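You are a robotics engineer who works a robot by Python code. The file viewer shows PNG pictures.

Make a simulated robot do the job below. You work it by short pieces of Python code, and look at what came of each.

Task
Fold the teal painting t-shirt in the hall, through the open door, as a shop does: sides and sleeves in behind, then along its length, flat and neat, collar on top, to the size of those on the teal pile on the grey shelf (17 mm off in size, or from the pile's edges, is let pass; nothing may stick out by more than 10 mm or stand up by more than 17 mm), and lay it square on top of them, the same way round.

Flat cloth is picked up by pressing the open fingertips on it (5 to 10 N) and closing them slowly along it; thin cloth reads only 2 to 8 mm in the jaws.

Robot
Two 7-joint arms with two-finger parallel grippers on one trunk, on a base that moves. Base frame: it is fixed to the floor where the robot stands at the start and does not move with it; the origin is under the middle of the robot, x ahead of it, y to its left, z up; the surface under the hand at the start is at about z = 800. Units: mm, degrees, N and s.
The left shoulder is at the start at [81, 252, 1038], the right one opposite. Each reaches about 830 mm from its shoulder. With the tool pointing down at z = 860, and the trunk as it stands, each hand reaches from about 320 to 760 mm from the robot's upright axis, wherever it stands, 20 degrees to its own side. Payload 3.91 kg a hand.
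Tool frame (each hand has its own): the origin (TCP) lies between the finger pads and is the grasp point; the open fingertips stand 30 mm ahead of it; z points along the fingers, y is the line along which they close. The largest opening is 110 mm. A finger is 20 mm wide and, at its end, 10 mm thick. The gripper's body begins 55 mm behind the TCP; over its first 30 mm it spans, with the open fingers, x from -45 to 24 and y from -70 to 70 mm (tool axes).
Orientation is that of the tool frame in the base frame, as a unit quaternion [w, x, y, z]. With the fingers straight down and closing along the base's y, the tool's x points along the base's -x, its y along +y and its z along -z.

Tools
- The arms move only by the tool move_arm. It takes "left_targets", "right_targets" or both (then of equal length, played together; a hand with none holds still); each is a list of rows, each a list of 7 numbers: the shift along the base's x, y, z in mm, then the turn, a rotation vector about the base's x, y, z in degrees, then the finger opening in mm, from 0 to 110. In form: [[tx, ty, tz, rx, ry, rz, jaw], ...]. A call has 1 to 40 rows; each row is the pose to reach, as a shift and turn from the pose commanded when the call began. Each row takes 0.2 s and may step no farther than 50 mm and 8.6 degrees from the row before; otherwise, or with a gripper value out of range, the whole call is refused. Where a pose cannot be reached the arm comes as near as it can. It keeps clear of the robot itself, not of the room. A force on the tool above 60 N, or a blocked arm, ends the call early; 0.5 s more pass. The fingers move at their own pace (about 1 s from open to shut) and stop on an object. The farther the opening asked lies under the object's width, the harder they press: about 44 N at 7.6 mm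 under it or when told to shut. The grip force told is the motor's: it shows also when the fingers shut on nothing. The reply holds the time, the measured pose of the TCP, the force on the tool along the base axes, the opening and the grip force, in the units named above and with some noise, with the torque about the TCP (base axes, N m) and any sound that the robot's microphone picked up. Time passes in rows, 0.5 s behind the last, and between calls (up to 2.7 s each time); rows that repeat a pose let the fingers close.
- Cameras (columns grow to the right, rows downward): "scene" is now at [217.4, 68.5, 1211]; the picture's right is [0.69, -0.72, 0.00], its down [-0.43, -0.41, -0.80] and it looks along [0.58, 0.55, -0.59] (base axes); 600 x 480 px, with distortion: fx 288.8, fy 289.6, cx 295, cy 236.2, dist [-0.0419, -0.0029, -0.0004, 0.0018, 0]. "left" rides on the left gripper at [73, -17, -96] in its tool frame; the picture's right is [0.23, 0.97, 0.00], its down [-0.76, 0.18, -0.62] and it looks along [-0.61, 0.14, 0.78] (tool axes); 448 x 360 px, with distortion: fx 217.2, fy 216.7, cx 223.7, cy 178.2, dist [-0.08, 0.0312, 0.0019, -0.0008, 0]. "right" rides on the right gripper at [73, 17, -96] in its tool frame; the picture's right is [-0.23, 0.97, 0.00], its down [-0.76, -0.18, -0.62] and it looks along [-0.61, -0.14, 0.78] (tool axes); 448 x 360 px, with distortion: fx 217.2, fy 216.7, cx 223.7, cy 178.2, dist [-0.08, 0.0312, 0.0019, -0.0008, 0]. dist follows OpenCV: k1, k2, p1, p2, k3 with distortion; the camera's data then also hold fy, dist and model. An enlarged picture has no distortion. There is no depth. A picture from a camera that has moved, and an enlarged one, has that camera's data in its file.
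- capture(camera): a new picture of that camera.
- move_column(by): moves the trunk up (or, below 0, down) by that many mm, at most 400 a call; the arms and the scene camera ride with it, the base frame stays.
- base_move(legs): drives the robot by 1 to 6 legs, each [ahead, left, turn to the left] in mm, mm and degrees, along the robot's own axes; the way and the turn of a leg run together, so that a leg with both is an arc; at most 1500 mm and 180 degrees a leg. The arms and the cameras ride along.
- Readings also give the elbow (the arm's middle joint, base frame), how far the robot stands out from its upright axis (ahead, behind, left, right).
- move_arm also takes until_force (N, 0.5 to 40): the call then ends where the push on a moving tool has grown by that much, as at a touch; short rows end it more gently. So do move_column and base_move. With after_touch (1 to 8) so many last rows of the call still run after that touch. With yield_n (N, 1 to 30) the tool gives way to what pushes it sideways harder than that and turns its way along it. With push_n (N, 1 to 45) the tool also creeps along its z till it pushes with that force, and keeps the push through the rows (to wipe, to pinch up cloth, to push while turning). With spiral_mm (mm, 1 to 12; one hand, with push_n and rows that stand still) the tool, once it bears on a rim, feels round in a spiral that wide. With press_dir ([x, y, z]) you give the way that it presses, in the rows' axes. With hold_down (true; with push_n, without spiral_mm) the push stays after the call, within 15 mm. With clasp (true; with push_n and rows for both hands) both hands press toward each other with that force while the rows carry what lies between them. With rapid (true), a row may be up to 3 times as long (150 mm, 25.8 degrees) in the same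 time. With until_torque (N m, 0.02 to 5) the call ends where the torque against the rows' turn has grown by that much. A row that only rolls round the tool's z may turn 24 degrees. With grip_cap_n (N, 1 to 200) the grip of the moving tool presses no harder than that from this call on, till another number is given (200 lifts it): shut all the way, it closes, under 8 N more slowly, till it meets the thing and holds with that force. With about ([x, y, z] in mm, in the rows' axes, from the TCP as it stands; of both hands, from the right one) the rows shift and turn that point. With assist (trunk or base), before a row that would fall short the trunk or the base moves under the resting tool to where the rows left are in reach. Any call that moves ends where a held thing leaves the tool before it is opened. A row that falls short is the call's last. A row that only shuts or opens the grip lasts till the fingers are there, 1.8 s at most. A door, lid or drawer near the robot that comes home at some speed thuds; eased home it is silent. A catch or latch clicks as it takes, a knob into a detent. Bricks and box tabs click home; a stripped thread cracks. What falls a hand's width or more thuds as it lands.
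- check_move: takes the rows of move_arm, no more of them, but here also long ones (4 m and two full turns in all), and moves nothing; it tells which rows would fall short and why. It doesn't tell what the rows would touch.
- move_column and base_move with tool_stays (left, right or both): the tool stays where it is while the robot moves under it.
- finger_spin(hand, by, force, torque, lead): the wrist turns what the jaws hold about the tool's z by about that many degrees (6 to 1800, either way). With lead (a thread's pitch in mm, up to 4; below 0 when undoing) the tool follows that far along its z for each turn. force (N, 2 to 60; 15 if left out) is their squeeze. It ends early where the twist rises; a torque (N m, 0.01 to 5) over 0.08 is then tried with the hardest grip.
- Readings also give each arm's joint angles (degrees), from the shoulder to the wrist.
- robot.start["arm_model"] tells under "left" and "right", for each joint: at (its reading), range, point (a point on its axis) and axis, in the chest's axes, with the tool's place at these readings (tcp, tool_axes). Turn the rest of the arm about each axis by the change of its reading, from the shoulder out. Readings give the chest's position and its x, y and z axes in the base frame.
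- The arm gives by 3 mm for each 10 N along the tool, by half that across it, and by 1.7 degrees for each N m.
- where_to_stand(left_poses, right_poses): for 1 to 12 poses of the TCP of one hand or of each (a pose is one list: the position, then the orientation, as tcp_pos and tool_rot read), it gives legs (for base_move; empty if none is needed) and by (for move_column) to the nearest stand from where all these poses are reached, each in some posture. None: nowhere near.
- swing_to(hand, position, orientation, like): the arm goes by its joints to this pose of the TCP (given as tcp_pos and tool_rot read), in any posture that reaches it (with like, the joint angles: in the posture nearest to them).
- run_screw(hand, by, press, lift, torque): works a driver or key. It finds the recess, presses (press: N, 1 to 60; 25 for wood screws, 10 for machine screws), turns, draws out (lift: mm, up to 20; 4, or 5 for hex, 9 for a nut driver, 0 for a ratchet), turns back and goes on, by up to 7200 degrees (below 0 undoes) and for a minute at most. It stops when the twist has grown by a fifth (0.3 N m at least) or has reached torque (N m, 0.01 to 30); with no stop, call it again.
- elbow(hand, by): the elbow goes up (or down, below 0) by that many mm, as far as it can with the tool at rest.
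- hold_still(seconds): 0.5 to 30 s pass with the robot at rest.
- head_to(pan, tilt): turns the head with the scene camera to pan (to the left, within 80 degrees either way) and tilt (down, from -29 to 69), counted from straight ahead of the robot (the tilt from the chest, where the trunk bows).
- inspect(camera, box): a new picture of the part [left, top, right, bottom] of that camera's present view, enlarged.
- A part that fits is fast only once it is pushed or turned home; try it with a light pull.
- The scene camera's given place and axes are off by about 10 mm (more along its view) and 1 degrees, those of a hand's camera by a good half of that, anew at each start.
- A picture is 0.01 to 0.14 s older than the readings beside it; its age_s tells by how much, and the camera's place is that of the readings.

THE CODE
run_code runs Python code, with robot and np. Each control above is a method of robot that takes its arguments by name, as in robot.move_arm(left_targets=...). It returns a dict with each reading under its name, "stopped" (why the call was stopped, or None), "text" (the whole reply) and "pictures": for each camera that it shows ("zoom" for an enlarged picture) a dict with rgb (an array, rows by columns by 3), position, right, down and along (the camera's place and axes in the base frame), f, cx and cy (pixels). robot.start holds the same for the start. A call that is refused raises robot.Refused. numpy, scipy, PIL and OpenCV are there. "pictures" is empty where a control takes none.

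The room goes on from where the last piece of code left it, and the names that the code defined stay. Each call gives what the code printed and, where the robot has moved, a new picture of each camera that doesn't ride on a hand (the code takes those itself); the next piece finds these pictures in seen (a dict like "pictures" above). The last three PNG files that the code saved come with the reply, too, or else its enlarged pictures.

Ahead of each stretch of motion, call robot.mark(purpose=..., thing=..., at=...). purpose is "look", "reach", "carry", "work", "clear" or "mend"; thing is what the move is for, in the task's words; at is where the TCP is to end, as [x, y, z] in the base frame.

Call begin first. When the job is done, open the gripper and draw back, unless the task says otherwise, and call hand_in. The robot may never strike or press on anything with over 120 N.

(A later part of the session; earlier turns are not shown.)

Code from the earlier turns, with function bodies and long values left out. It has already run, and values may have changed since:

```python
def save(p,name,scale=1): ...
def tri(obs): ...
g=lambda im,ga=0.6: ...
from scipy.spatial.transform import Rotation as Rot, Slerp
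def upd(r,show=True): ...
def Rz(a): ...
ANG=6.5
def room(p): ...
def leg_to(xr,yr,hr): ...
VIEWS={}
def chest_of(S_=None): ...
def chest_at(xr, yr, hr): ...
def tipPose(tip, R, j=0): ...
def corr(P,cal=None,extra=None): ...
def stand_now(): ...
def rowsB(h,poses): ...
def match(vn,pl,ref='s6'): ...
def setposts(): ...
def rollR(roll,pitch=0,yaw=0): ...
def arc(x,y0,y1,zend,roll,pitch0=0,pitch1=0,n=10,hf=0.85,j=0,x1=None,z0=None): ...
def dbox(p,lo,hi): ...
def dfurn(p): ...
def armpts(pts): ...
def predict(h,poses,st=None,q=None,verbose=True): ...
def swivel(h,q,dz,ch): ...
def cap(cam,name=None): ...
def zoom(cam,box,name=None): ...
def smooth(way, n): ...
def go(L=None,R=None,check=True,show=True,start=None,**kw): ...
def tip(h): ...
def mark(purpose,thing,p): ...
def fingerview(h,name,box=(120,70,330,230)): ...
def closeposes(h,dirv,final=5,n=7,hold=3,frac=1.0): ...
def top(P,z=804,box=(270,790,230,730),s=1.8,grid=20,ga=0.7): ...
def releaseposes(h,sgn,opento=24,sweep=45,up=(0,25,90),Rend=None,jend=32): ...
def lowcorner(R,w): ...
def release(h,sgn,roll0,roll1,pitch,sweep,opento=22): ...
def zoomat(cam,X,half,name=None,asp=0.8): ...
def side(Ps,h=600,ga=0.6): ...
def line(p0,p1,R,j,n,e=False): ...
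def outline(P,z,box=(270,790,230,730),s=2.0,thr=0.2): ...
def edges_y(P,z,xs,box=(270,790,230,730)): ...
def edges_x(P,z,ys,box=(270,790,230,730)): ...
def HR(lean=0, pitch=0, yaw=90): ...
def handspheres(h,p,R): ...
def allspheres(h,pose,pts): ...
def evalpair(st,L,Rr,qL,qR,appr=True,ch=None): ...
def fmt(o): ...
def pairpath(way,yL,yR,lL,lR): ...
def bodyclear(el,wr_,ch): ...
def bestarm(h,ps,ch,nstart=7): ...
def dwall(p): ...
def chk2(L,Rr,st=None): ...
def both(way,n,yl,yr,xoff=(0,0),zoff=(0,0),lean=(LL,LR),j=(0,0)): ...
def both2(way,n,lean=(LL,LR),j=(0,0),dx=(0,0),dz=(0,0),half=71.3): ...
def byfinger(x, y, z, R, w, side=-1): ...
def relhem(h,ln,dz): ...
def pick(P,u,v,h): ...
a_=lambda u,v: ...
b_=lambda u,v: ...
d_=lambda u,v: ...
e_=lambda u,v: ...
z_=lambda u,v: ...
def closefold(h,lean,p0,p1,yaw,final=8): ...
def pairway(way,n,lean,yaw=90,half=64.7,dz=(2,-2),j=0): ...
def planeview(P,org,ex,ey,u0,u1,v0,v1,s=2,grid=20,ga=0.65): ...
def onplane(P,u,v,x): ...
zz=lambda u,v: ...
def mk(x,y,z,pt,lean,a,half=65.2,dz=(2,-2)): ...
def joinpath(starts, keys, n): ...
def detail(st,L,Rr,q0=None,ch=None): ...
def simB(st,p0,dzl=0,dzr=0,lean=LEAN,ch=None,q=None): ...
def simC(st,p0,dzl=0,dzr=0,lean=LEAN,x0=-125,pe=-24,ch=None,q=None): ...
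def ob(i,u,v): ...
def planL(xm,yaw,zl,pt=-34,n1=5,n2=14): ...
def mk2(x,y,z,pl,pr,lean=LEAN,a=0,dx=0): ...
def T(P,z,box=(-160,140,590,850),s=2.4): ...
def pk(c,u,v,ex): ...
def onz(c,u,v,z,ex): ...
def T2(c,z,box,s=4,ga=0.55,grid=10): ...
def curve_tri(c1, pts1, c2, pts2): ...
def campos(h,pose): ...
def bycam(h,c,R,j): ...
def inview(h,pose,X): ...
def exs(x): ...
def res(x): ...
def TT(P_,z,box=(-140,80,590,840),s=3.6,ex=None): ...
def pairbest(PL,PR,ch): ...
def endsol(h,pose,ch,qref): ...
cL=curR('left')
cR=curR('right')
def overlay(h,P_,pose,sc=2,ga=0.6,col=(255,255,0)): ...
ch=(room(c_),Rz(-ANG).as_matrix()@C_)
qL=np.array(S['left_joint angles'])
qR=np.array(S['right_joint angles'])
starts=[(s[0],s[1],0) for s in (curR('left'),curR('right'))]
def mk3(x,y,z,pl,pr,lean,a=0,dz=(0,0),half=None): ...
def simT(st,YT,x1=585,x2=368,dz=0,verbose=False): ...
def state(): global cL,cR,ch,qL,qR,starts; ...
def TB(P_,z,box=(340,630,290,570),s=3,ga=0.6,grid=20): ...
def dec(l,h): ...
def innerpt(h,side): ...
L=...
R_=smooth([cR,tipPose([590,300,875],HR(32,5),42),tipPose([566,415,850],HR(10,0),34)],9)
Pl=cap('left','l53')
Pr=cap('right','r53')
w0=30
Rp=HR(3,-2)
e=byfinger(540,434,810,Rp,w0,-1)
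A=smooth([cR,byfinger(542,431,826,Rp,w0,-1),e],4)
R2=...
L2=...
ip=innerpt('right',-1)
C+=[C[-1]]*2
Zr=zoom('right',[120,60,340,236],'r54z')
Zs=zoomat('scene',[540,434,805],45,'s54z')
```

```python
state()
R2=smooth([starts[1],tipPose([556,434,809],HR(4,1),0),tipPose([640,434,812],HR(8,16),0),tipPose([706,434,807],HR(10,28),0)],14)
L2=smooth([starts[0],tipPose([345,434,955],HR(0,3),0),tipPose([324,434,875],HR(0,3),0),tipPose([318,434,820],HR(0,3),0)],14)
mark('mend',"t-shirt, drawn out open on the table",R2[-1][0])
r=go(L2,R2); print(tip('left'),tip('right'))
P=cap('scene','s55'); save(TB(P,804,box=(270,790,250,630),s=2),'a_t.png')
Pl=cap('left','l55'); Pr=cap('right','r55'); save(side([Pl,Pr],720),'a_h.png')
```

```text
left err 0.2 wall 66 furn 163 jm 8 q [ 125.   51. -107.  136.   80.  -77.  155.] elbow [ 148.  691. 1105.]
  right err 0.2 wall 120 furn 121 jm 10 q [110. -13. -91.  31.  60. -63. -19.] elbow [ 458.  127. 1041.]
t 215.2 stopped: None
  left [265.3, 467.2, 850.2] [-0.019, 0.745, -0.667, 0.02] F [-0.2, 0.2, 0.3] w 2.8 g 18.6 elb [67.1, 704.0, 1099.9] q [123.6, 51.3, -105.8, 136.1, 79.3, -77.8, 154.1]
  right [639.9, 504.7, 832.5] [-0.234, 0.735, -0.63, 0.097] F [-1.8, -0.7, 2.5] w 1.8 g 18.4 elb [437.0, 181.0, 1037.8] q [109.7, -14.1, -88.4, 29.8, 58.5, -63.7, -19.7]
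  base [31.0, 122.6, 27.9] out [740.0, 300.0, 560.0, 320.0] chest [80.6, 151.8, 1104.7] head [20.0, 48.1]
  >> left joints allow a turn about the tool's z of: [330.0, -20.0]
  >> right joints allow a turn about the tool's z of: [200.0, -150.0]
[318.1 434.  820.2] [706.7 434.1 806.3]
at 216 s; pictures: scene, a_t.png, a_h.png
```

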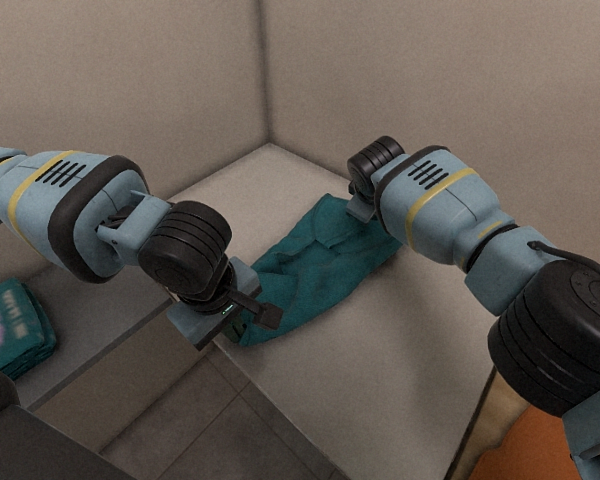

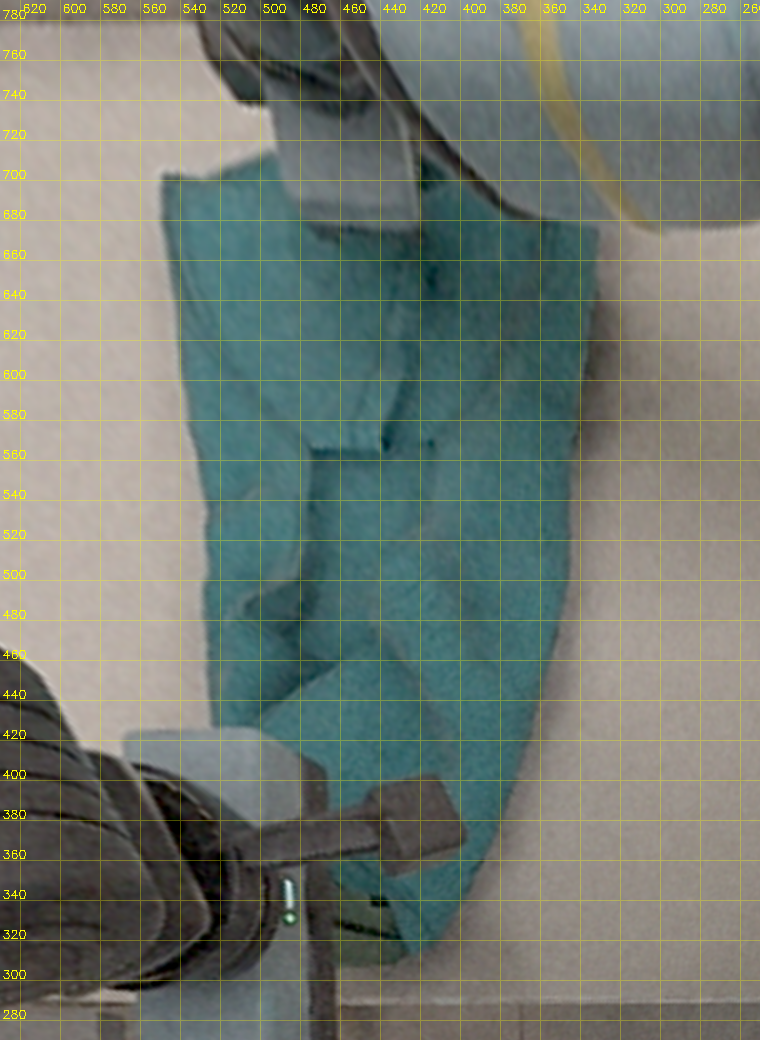

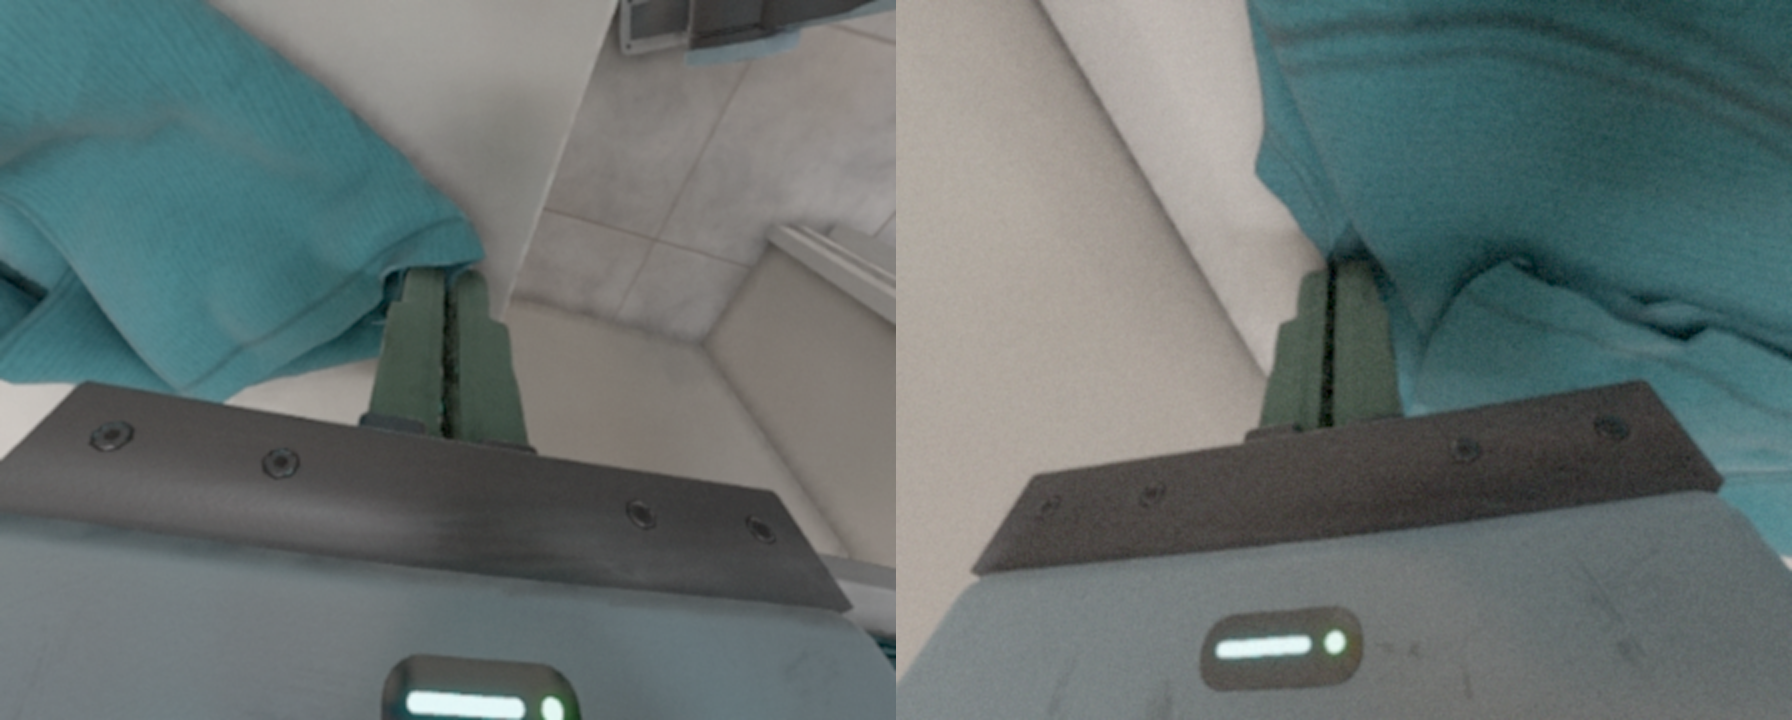

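```python
state(); tl=tip('left'); tr=tip('right'); RL=HR(0,3); RR=HR(10,28)
L=[tipPose(tl+[0,0,-6],RL,0),tipPose(tl+[0,0,-6],RL,18),tipPose(tl+[-3,0,0],RL,24)]
R_=[tipPose(tr+[1,0,2],RR,0),tipPose(tr+[1,0,4],RR,16),tipPose(tr+[3,0,10],RR,22)]
L+=smooth([L[-1],tipPose(tl+[-10,0,40],RL,26),tipPose([325,490,925],HR(-3,3),34),tipPose([370,560,940],HR(-8,5),40)],9)
R_+=smooth([R_[-1],tipPose(tr+[-6,-5,45],RR,26),tipPose([660,360,900],HR(15,20),34),tipPose([600,260,910],HR(20,10),40)],9)
print(fmt(evalpair(None,L,R_,qL,qR,False,ch))); t=chk2(L,R_); print(t); assert 'every row' in t
mark('mend',"t-shirt, let go to see how it lies",L[-1][0])
r=go(L,R_); print(tip('left'),tip('right'))
Zs=zoom('scene',[190,160,440,380],'s56z'); save(g(Zs['rgb'],0.55),'a_s.png',2); save(TB(Zs,806,box=(270,790,280,600),s=2.4),'a_t.png')
Pl=cap('left','l56'); Pr=cap('right','r56'); save(side([Pl,Pr],720),'a_h.png')
```

```text
l err 0 jm 5 wall 46 furn 157 body 108 | r err 0 jm 9 wall 61 furn 123 body 140 | pair 122
every row is in reach
  left err 0.1 wall 46 furn 157 jm 5 q [134.  65. -96. 115. 103. -85. 118.] elbow [  68.  711. 1133.]
  right err 0.2 wall 116 furn 123 jm 9 q [112.  32. -76. 102.  75. -81.  -1.] elbow [ 537. -118. 1058.]
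t 220.6 stopped: None
  left [300.8, 601.3, 969.4] [0.013, 0.742, -0.666, 0.077] F [-0.4, 0.0, 0.2] w 39.2 g 0.0 elb [-12.0, 714.1, 1132.8] q [134.3, 64.5, -95.8, 115.1, 102.8, -85.8, 118.7]
  right [562.7, 315.0, 935.5] [-0.179, 0.742, -0.642, -0.07] F [-0.8, -1.1, -0.7] w 39.2 g 0.1 elb [548.1, -58.0, 1065.0] q [113.3, 32.3, -78.2, 102.4, 76.1, -79.3, -0.8]
  base [31.1, 122.6, 27.9] out [600.0, 300.0, 610.0, 480.0] chest [81.0, 151.9, 1104.4] head [20.0, 48.1]
  >> left joints allow a turn about the tool's z of: [290.0, -50.0]
  >> right joints allow a turn about the tool's z of: [190.0, -170.0]
[369.4 559.4 939.8] [599.7 259.4 907.7]
at 221 s; pictures: scene, a_s.png, a_t.png, a_h.png
```

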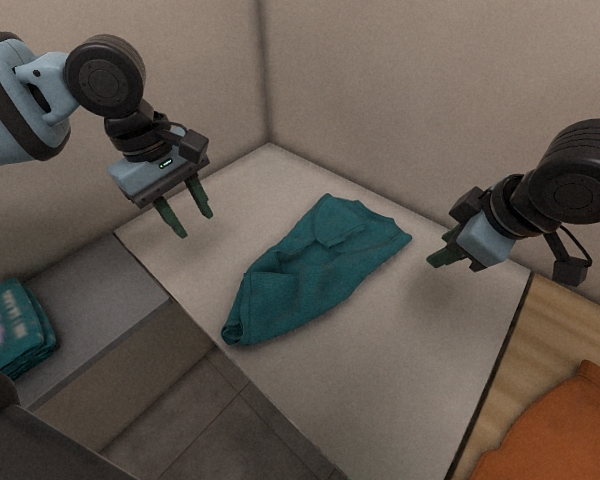

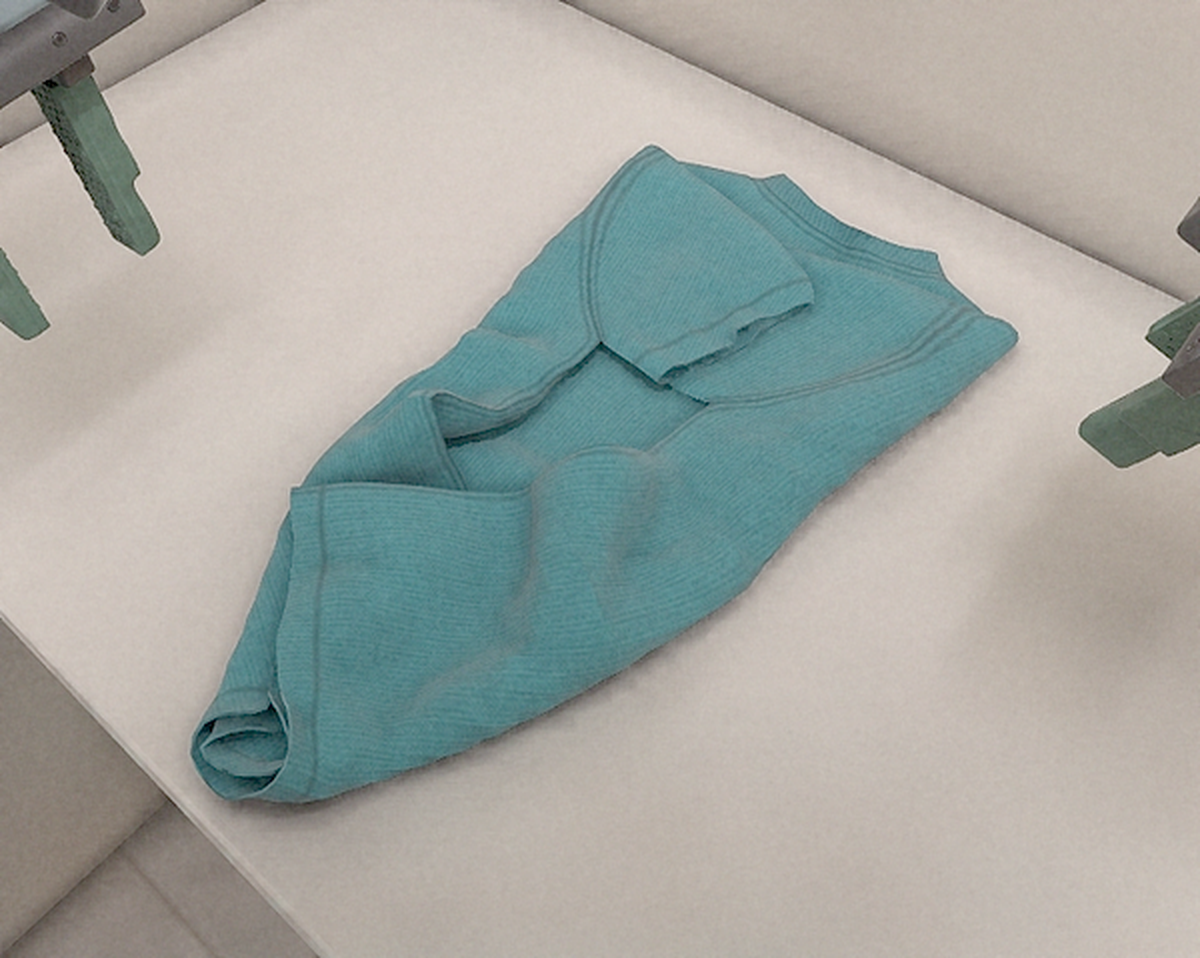

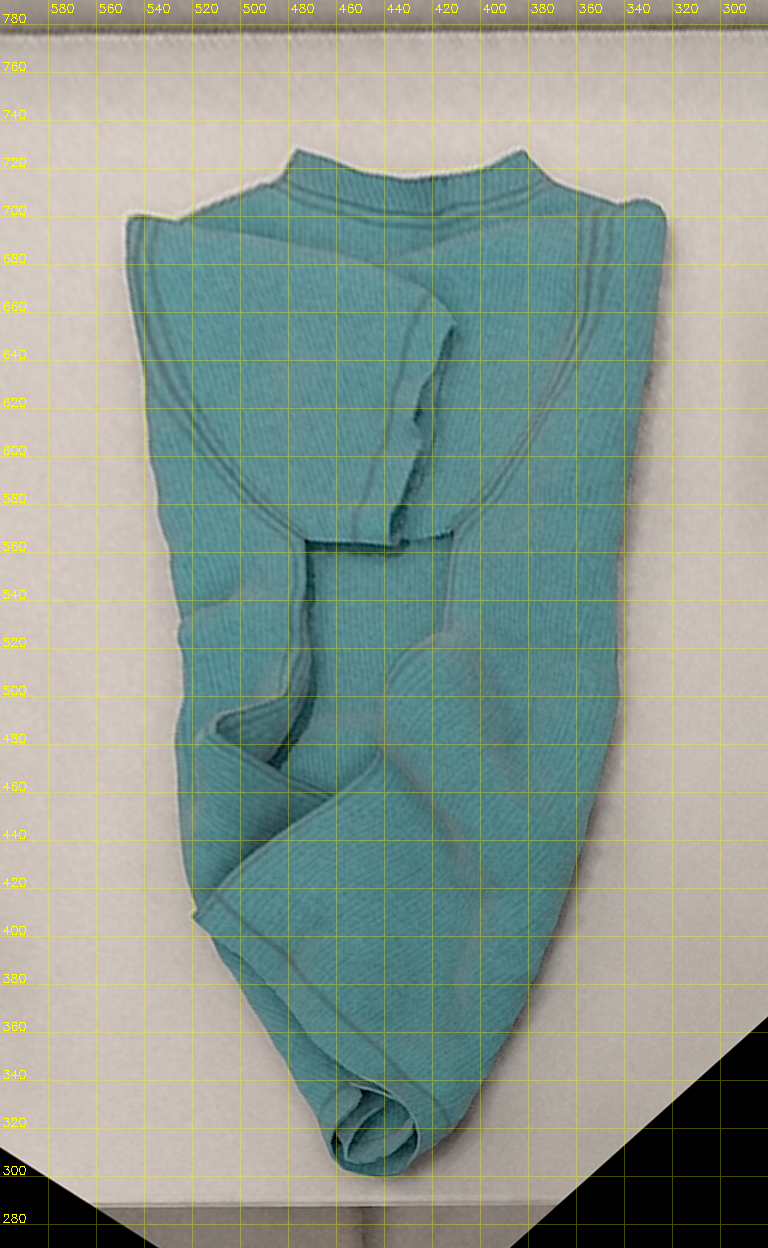

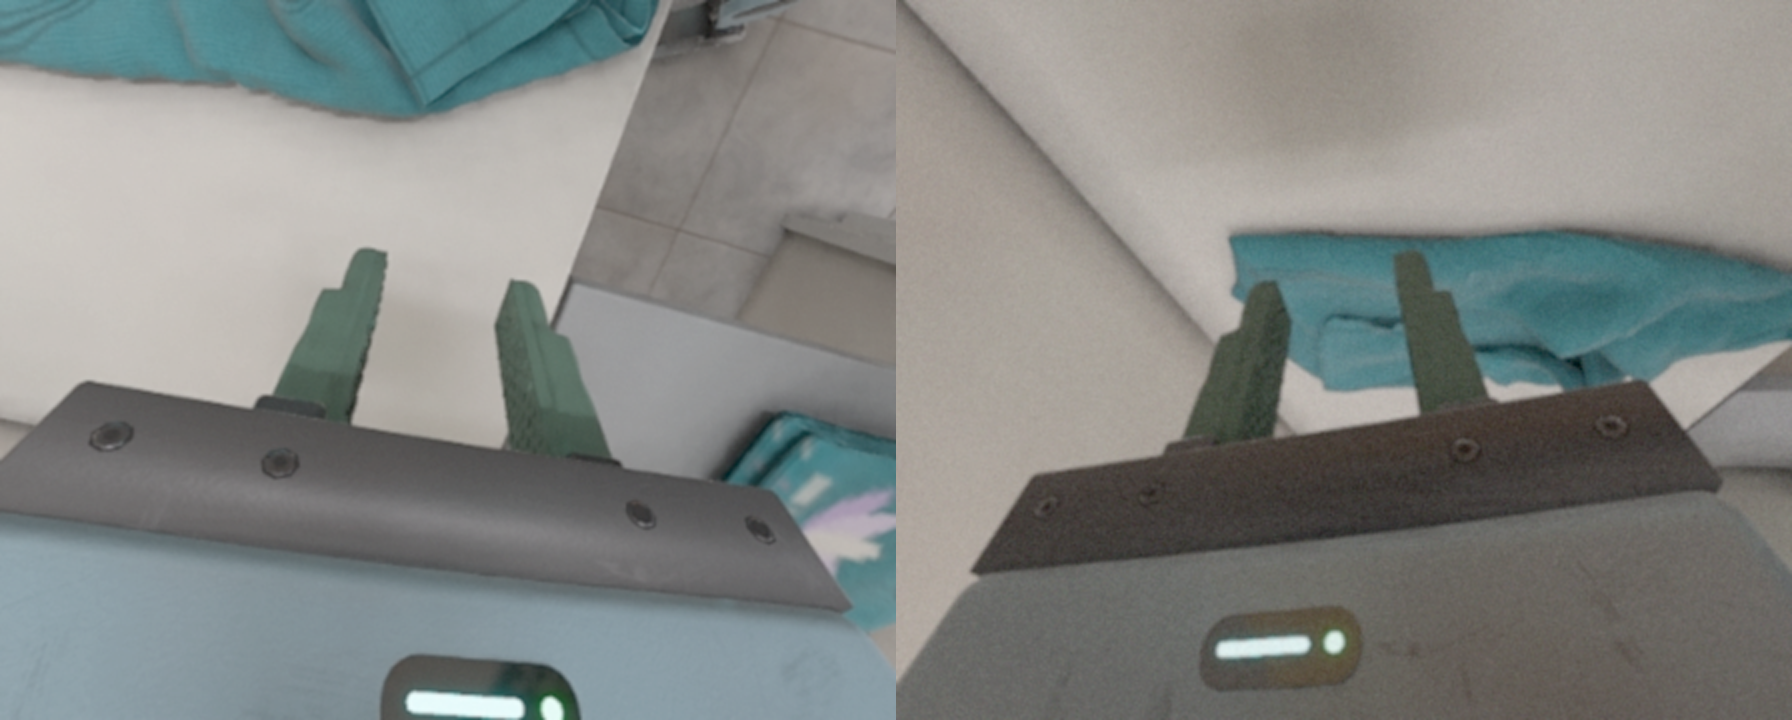

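```python
Zs=zoom('scene',[205,235,335,355],'s56a'); Zl=zoom('left',[110,0,340,110],'l56z'); Zr=zoom('right',[150,90,448,230],'r56z')
save(g(Zs['rgb'],0.55),'a_s.png',2); save(g(Zl['rgb'],0.6),'a_l.png',3); save(g(Zr['rgb'],0.55),'a_r.png',3)
for P_ in(Zs,Zl,Zr): print(P_['rgb'].shape,np.round(room(corr(P_)['position'])))
```

```text
(479, 600, 3) [ 243.  235. 1255.]
(358, 448, 3) [ 372.  509. 1075.]
(358, 448, 3) [ 565.  144. 1002.]
at 221 s; pictures: a_s.png, a_l.png, a_r.png
```

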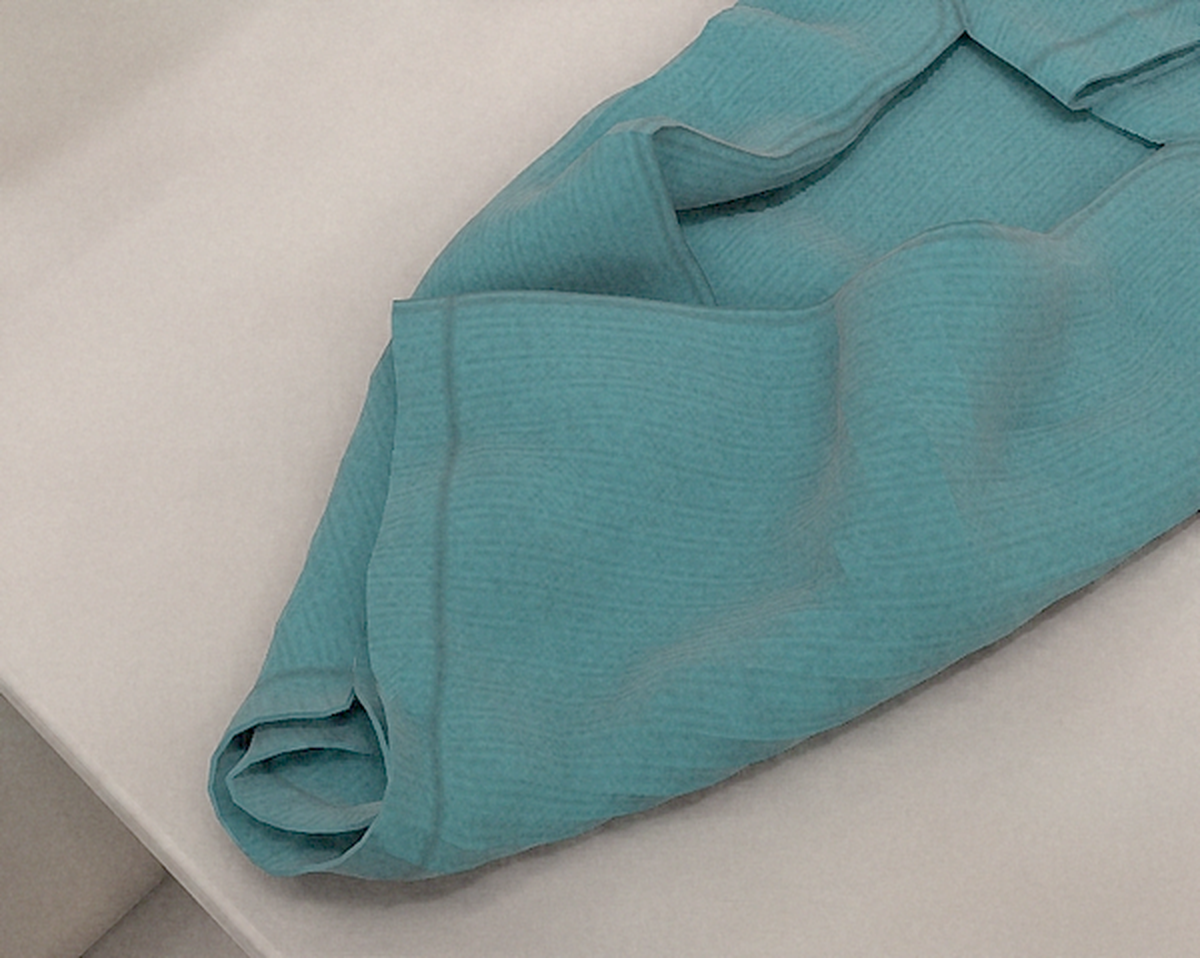

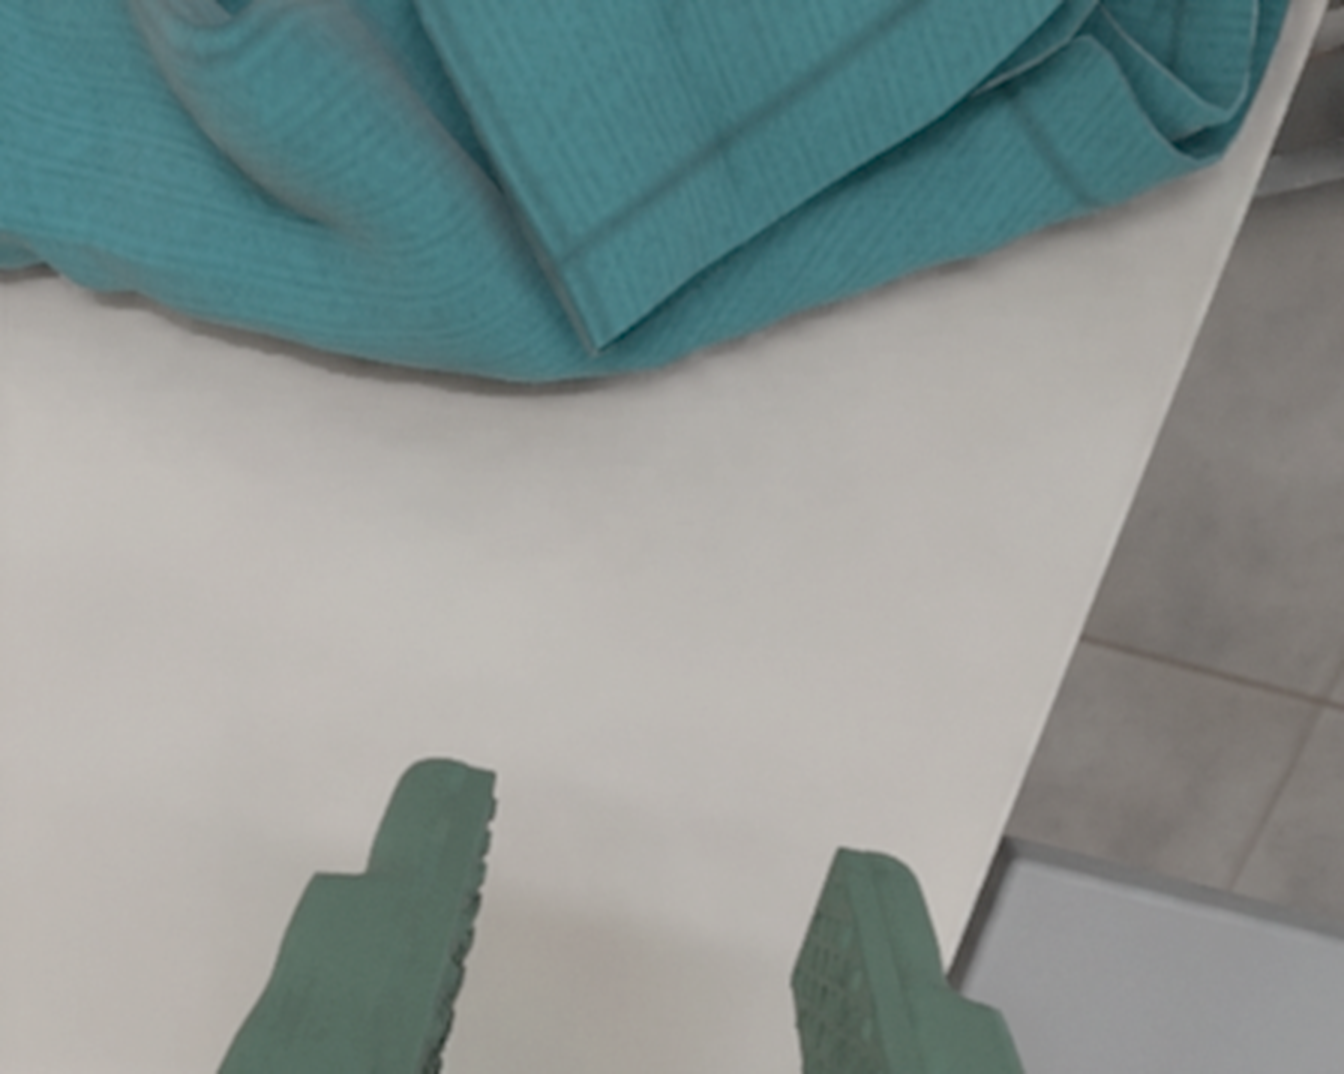

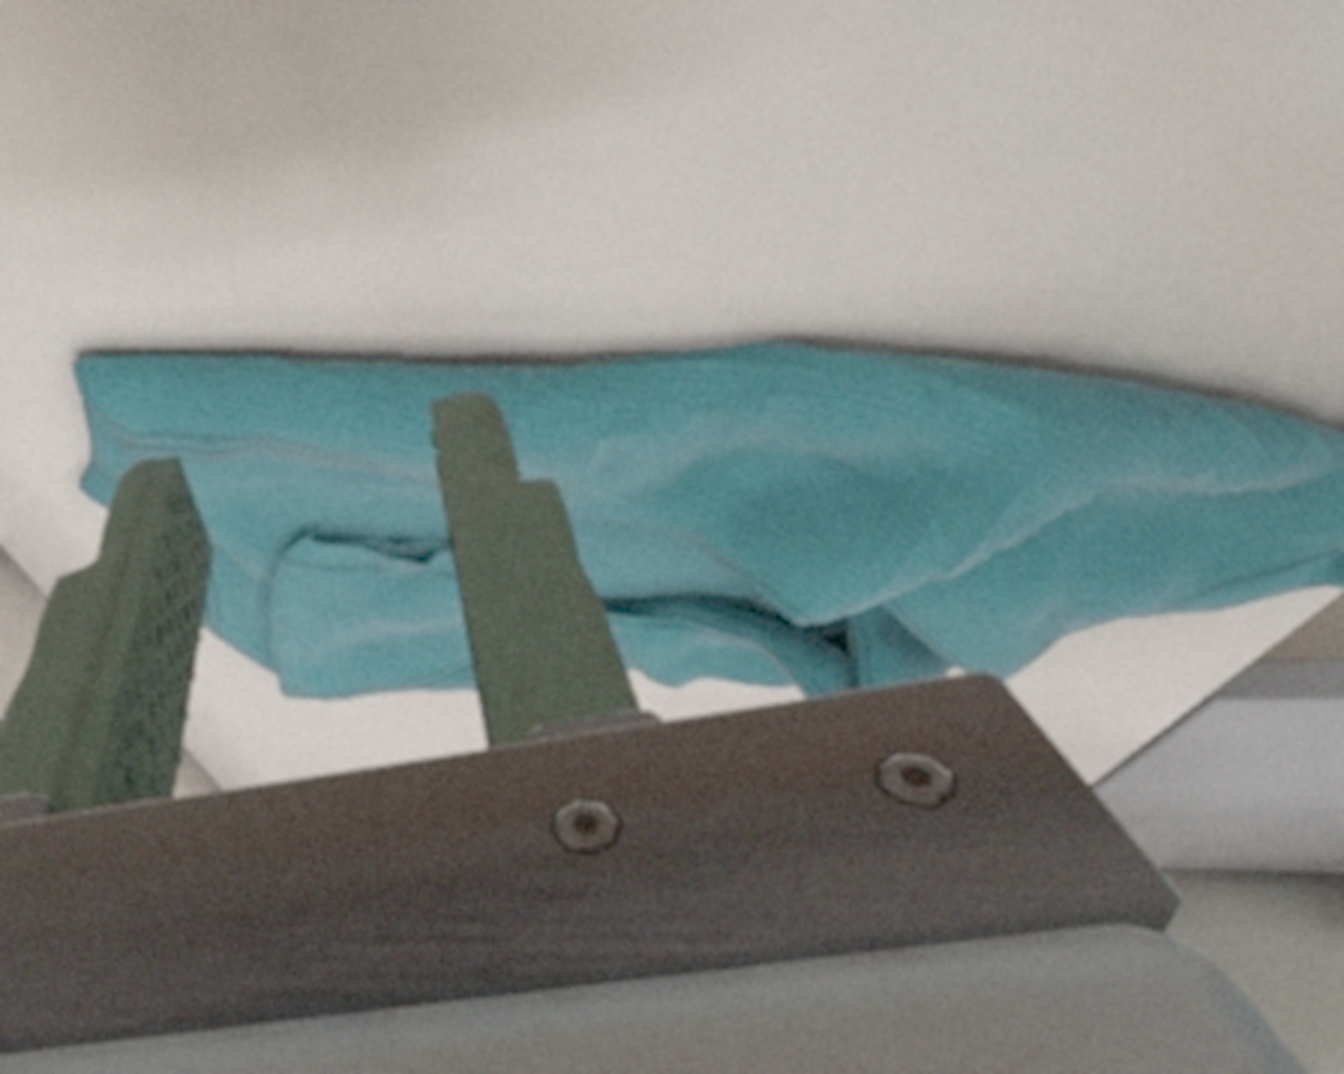

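```python
PZ={'s':(Zs,958),'l':(Zl,1074),'r':(Zr,1074),'S':(VIEWS['s56z'],958)}; EX={}
def t3(**k):
    X,e=tri([pk(c,*uv,EX) for c,uv in k.items()]); return np.round(room(X),1),np.round(e,1)
print('corner',t3(s=(393,302),l=(598,352)),'stitch',t3(s=(450,298),l=(557,262)))
print('seam',curve_tri('l',[(520,205),(470,120),(425,20)],'s',[(450,295),(520,292),(600,295),(700,305),(800,310),(840,295)]))
print('hem edge',curve_tri('l',[(700,272),(800,208),(900,145),(1000,70)],'s',[(393,302),(396,400),(388,490),(368,570),(368,650),(388,730)]))
print('far flap outer edge',[np.round(onz('l',u,v,808,EX)) for u,v in[(400,368),(540,380),(680,358),(850,295),(1050,218)]])
print('cone tip',t3(s=(352,706),l=(1085,35)))
print('cuff tip',t3(S=(813,303),r=(305,533)),'cuff mid',t3(S=(738,338),r=(425,560)),'far shoulder',t3(S=(655,147),r=(285,692)))
```

```text
corner (array([400.9, 510. , 822. ]), array([1., 1.])) stitch (array([409.7, 498.7, 825.5]), array([0.4, 0.4]))
seam [([416.9, 492.3, 826.0], 0.1), ([427.6, 482.6, 824.0], 0.1), ([436.9, 471.3, 823.3], 0.1)]
hem edge [([385.6, 493.6, 808.0], 0.0), ([370.4, 479.9, 806.1], 0.1), ([355.9, 467.7, 810.1], 0.0), ([340.3, 449.0, 785.3], 0.5)]
far flap outer edge [array([439., 522., 808.]), array([412., 518., 808.]), array([386., 508., 808.]), array([358., 491., 808.]), array([326., 471., 808.])]
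cone tip (array([332.2, 446.7, 812. ]), array([1.3, 1.3]))
cuff tip (array([647. , 406.6, 812.9]), array([1.4, 1.4])) cuff mid (array([604.6, 421.2, 815. ]), array([0.8, 0.8])) far shoulder (array([688.4, 536.4, 813.3]), array([2.4, 2.4]))
at 221 s; pictures: none, as the robot has not moved
```

```python
state()
def RY(yaw=0,lean=0,pitch=0): return HR(lean,pitch,yaw)
PR={'R1':([401,508,819],RY(-15,3)),'R2':([345,310,865],RY(0,30)),'R3':([308,410,808],RY(5,0)),'R4':([620,445,808],RY(15,0,10)),'R5':([620,492,812],RY(15,0,10))}
PL={'L1':([400,390,812],RY(20,0)),'L2':([340,545,880],RY(0,-10)),'L3':([308,465,808],RY(0,0)),'L4':([620,420,812],RY(-15,0,5)),'L5':([620,590,930],RY(0,-25,5)),'L6':([620,372,812],RY(-15,0,5))}
def best1(h,pose,ch_,qref):
    A=[a for a in endsol(h,pose,ch_,qref) if a['wall']>20 and a['furn']>25]
    if not A: return None
    return max(A,key=lambda a:min(a['jm']*5,a['body']-30,a['wall']))
for st in[stand_now(),(30,120,32),(20,120,40),(0,120,35),(35,150,42),(0,150,30)]:
    ch_=chest_at(*st); s=''
    for h,D,qr in(('right',PR,qR),('left',PL,qL)):
        for n,(p,R) in D.items():
            b=best1(h,tipPose(p,R,0),ch_,qr); s+=f"{n}:"+('--- ' if b is None else f"j{b['jm']:.0f}/b{b['body']:.0f} ")
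    print(np.round(st),s)
```

```text
[ 45. 118.  21.] R1:--- R2:j14/b77 R3:j7/b122 R4:--- R5:--- L1:j27/b157 L2:j14/b224 L3:j10/b153 L4:j26/b187 L5:--- L6:j26/b178 
[ 30 120  32] R1:j12/b144 R2:j6/b67 R3:j21/b149 R4:j21/b156 R5:--- L1:j32/b172 L2:j20/b207 L3:j21/b150 L4:--- L5:--- L6:--- 
[ 20 120  40] R1:j25/b165 R2:--- R3:j25/b157 R4:j30/b177 R5:j25/b162 L1:j30/b173 L2:j24/b204 L3:j27/b154 L4:--- L5:--- L6:--- 
[  0 120  35] R1:j18/b152 R2:j6/b78 R3:j27/b161 R4:j25/b163 R5:--- L1:j33/b178 L2:j23/b213 L3:j27/b161 L4:--- L5:--- L6:--- 
[ 35 150  42] R1:j31/b179 R2:--- R3:j26/b141 R4:j29/b199 R5:j30/b179 L1:j26/b167 L2:j23/b188 L3:j27/b138 L4:--- L5:--- L6:--- 
[  0 150  30] R1:j16/b148 R2:j5/b72 R3:j26/b152 R4:j22/b159 R5:--- L1:j37/b173 L2:j18/b201 L3:j21/b146 L4:--- L5:--- L6:---
at 221 s; pictures: none, as the robot has not moved
```

```python
PR={'R1':([401,508,819],RY(-15,3)),'R2':([345,310,865],RY(0,22)),'R3':([308,410,808],RY(5,0)),'R4':([620,445,808],RY(15,0,12)),'R5':([620,492,812],RY(15,0,15))}
PL={'L1':([400,390,812],RY(20,0)),'L2':([340,545,880],RY(0,-10)),'L3':([308,465,808],RY(0,0)),'L4':([620,420,812],RY(-15,0,12)),'L5':([620,570,915],RY(0,-15,25)),'L6':([620,372,812],RY(-15,0,15))}
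for dz in(-60,-110):
  for st in[(45,118,28),(40,150,30),(45,190,28),(50,200,35),(60,230,28),(40,150,36)]:
    ch_=chest_at(*st); ch_=(ch_[0]+[0,0,dz],ch_[1]); s=''
    for h,D,qr in(('right',PR,qR),('left',PL,qL)):
        for n,(p,R) in D.items():
            b=best1(h,tipPose(p,R,0),ch_,qr); s+=f"{n}:"+('--- ' if b is None else f"j{b['jm']:.0f}/b{b['body']:.0f} ")
    print(dz,np.round(st),s)
```

```text
-60 [ 45 118  28] R1:j5/b123 R2:j13/b68 R3:j14/b120 R4:j14/b141 R5:--- L1:j28/b155 L2:j19/b216 L3:j15/b135 L4:j27/b168 L5:j29/b199 L6:j26/b161 
-60 [ 40 150  30] R1:j15/b141 R2:j6/b54 R3:j22/b116 R4:j27/b162 R5:j15/b142 L1:j32/b149 L2:j12/b196 L3:j16/b120 L4:j20/b150 L5:j27/b185 L6:j18/b146 
-60 [ 45 190  28] R1:j19/b148 R2:--- R3:j22/b90 R4:j30/b165 R5:j22/b153 L1:j33/b137 L2:j8/b176 L3:j12/b98 L4:j21/b152 L5:j23/b193 L6:j18/b146 
-60 [ 50 200  35] R1:j28/b164 R2:--- R3:j25/b86 R4:j31/b193 R5:j32/b174 L1:j25/b138 L2:j10/b166 L3:j18/b103 L4:j8/b131 L5:j24/b166 L6:--- 
-60 [ 60 230  28] R1:j25/b153 R2:--- R3:j21/b59 R4:j28/b177 R5:j28/b169 L1:j31/b122 L2:--- L3:j9/b75 L4:j19/b148 L5:j17/b192 L6:j15/b141 
-60 [ 40 150  36] R1:j24/b155 R2:--- R3:j19/b124 R4:j30/b175 R5:j28/b164 L1:j28/b155 L2:j17/b192 L3:j20/b127 L4:j8/b129 L5:j26/b158 L6:--- 
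-110 [ 45 118  28] R1:j5/b119 R2:j15/b46 R3:j14/b106 R4:j14/b138 R5:--- L1:j29/b153 L2:j18/b222 L3:j15/b135 L4:j27/b163 L5:j30/b195 L6:j26/b158 
-110 [ 40 150  30] R1:j15/b137 R2:j8/b47 R3:j17/b107 R4:j26/b158 R5:j15/b138 L1:j25/b149 L2:j16/b205 L3:j17/b123 L4:j20/b147 L5:j29/b182 L6:j18/b143 
-110 [ 45 190  28] R1:j19/b144 R2:j2/b43 R3:j18/b88 R4:j30/b165 R5:j22/b150 L1:j31/b134 L2:j6/b187 L3:j12/b101 L4:j21/b148 L5:j24/b192 L6:j18/b142 
-110 [ 50 200  35] R1:j28/b159 R2:--- R3:j10/b79 R4:j30/b195 R5:j29/b173 L1:j22/b125 L2:j9/b177 L3:j16/b107 L4:j8/b127 L5:j27/b163 L6:--- 
-110 [ 60 230  28] R1:j25/b139 R2:--- R3:j25/b56 R4:j27/b180 R5:j28/b166 L1:j20/b111 L2:--- L3:j10/b80 L4:j19/b146 L5:j17/b193 L6:j15/b139 
-110 [ 40 150  36] R1:j24/b153 R2:j3/b54 R3:j17/b113 R4:j32/b176 R5:j27/b160 L1:j25/b150 L2:j16/b199 L3:j21/b134 L4:--- L5:j23/b150 L6:--- 
at 221 s; pictures: none, as the robot has not moved
```

```python
mark('mend',"near hem corner of the t-shirt",[401,508,860])
r=upd(robot.base_move(legs=[leg_to(38,142,29.5)]),False); STAND=10
r=upd(robot.move_column(by=-60)); print(stand_now(),tip('left'),tip('right'))
c_,C_=chest_of(); s_=stand_now(); CH_LOCAL=(Rz(-s_[2]).apply(room(c_)-[s_[0],s_[1],0]),Rz(-s_[2]-ANG).as_matrix()@C_); print(np.round(CH_LOCAL[0],1))
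state()
RA=RY(-12,3); e=tipPose([401,506,850],RA,38)
R_=smooth([cR,tipPose([490,430,885],Slerp([0,1],Rot.concatenate([cR[1],RA]))(0.5),38),e],17)
eL=tipPose([350,690,905],RY(10,-10),36); L=smooth([cL,eL],17)
o=evalpair(None,L,R_,qL,qR,False,ch); print(fmt(o),np.round(o['left']['q']),np.round(o['right']['q'])); print(chk2(L,R_))
```

```text
t 223.3 stopped: None
  left [222.8, 656.3, 910.3] [0.006, 0.786, -0.613, 0.078] F [-0.6, 0.0, 0.1] w 39.2 g 0.1 elb [-82.0, 730.1, 989.0] q [102.6, 61.0, -53.0, 117.3, 93.1, -102.7, 122.0]
  right [521.2, 409.8, 876.5] [-0.175, 0.784, -0.589, -0.085] F [-0.6, -1.5, -1.2] w 39.2 g 0.1 elb [545.9, 57.9, 927.9] q [99.8, 27.2, -56.7, 104.7, 64.1, -94.6, -4.9]
  base [23.8, 148.4, 36.1] out [600.0, 320.0, 610.0, 460.0] chest [74.9, 186.8, 1048.9] head [20.0, 48.1]
(np.float64(40.44636708826014), np.float64(144.7518268947294), 29.6) [298.7 623.3 880.7] [567.7 359.1 848.8]
[  63.9    0.9 1048.9]
l err 0 jm 2 wall 22 furn 57 body 224 | r err 0 jm 1 wall 165 furn 43 body 143 | pair 82 [ 110.   50.  -54.   90.   91. -113.   20.] [ 105.  -15.  -58.   72.   57. -113.  115.]
every row is in reach
at 223 s; pictures: scene
```

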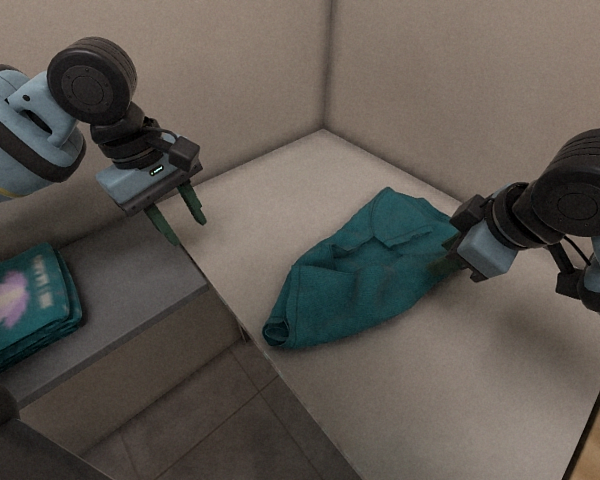

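```python
eL=tipPose([335,640,900],RY(15,-4),36); L=smooth([cL,tipPose([315,635,895],RY(55,-6,2),37),eL],17)
o=evalpair(None,L,R_,qL,qR,False,ch); print(fmt(o))
r=go(L,R_); print(tip('left'),tip('right'))
Zr=zoom('right',[100,20,350,220],'r57z'); Zl=zoom('left',[0,40,300,280],'l57z'); Zs=zoomat('scene',[400,490,820],60,'s57z')
im=overlay('right',Zr,tipPose([401,506,818],RA,38),3); save(im,'a_r.png'); save(side([Zl,Zs],716),'a_h.png')
```

```text
l err 0 jm 2 wall 22 furn 57 body 223 | r err 0 jm 1 wall 165 furn 43 body 143 | pair 23
  left err 0.1 wall 22 furn 57 jm 2 q [ 109.   51.  -56.  105.   90. -113.   37.] elbow [ 62. 727. 995.]
  right err 0.1 wall 165 furn 43 jm 1 q [ 105.  -15.  -58.   72.   57. -113.  115.] elbow [442. 213. 950.]
t 227.2 stopped: None
  left [260.1, 676.4, 929.4] [-0.002, -0.188, 0.982, -0.033] F [-0.3, -0.1, 0.2] w 36.0 g 0.1 elb [-32.0, 733.1, 1024.1] q [117.2, 53.8, -67.3, 105.1, 94.5, -106.3, 37.2]
  right [341.3, 546.6, 879.4] [-0.006, 0.046, 0.999, 0.026] F [-0.2, -0.3, 0.1] w 39.2 g 0.1 elb [446.9, 252.1, 1012.1] q [117.9, -9.7, -76.6, 71.6, 79.0, -98.8, 120.9]
  base [23.8, 148.4, 36.1] out [560.0, 320.0, 580.0, 320.0] chest [75.1, 187.0, 1048.6] head [20.0, 48.1]
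  >> left joints allow a turn about the tool's z of: [210.0, -130.0]
  >> right joints allow a turn about the tool's z of: [50.0, -290.0]
[335.  640.6 899.5] [400.9 506.  849.4]
at 227 s; pictures: scene, a_r.png, a_h.png
```

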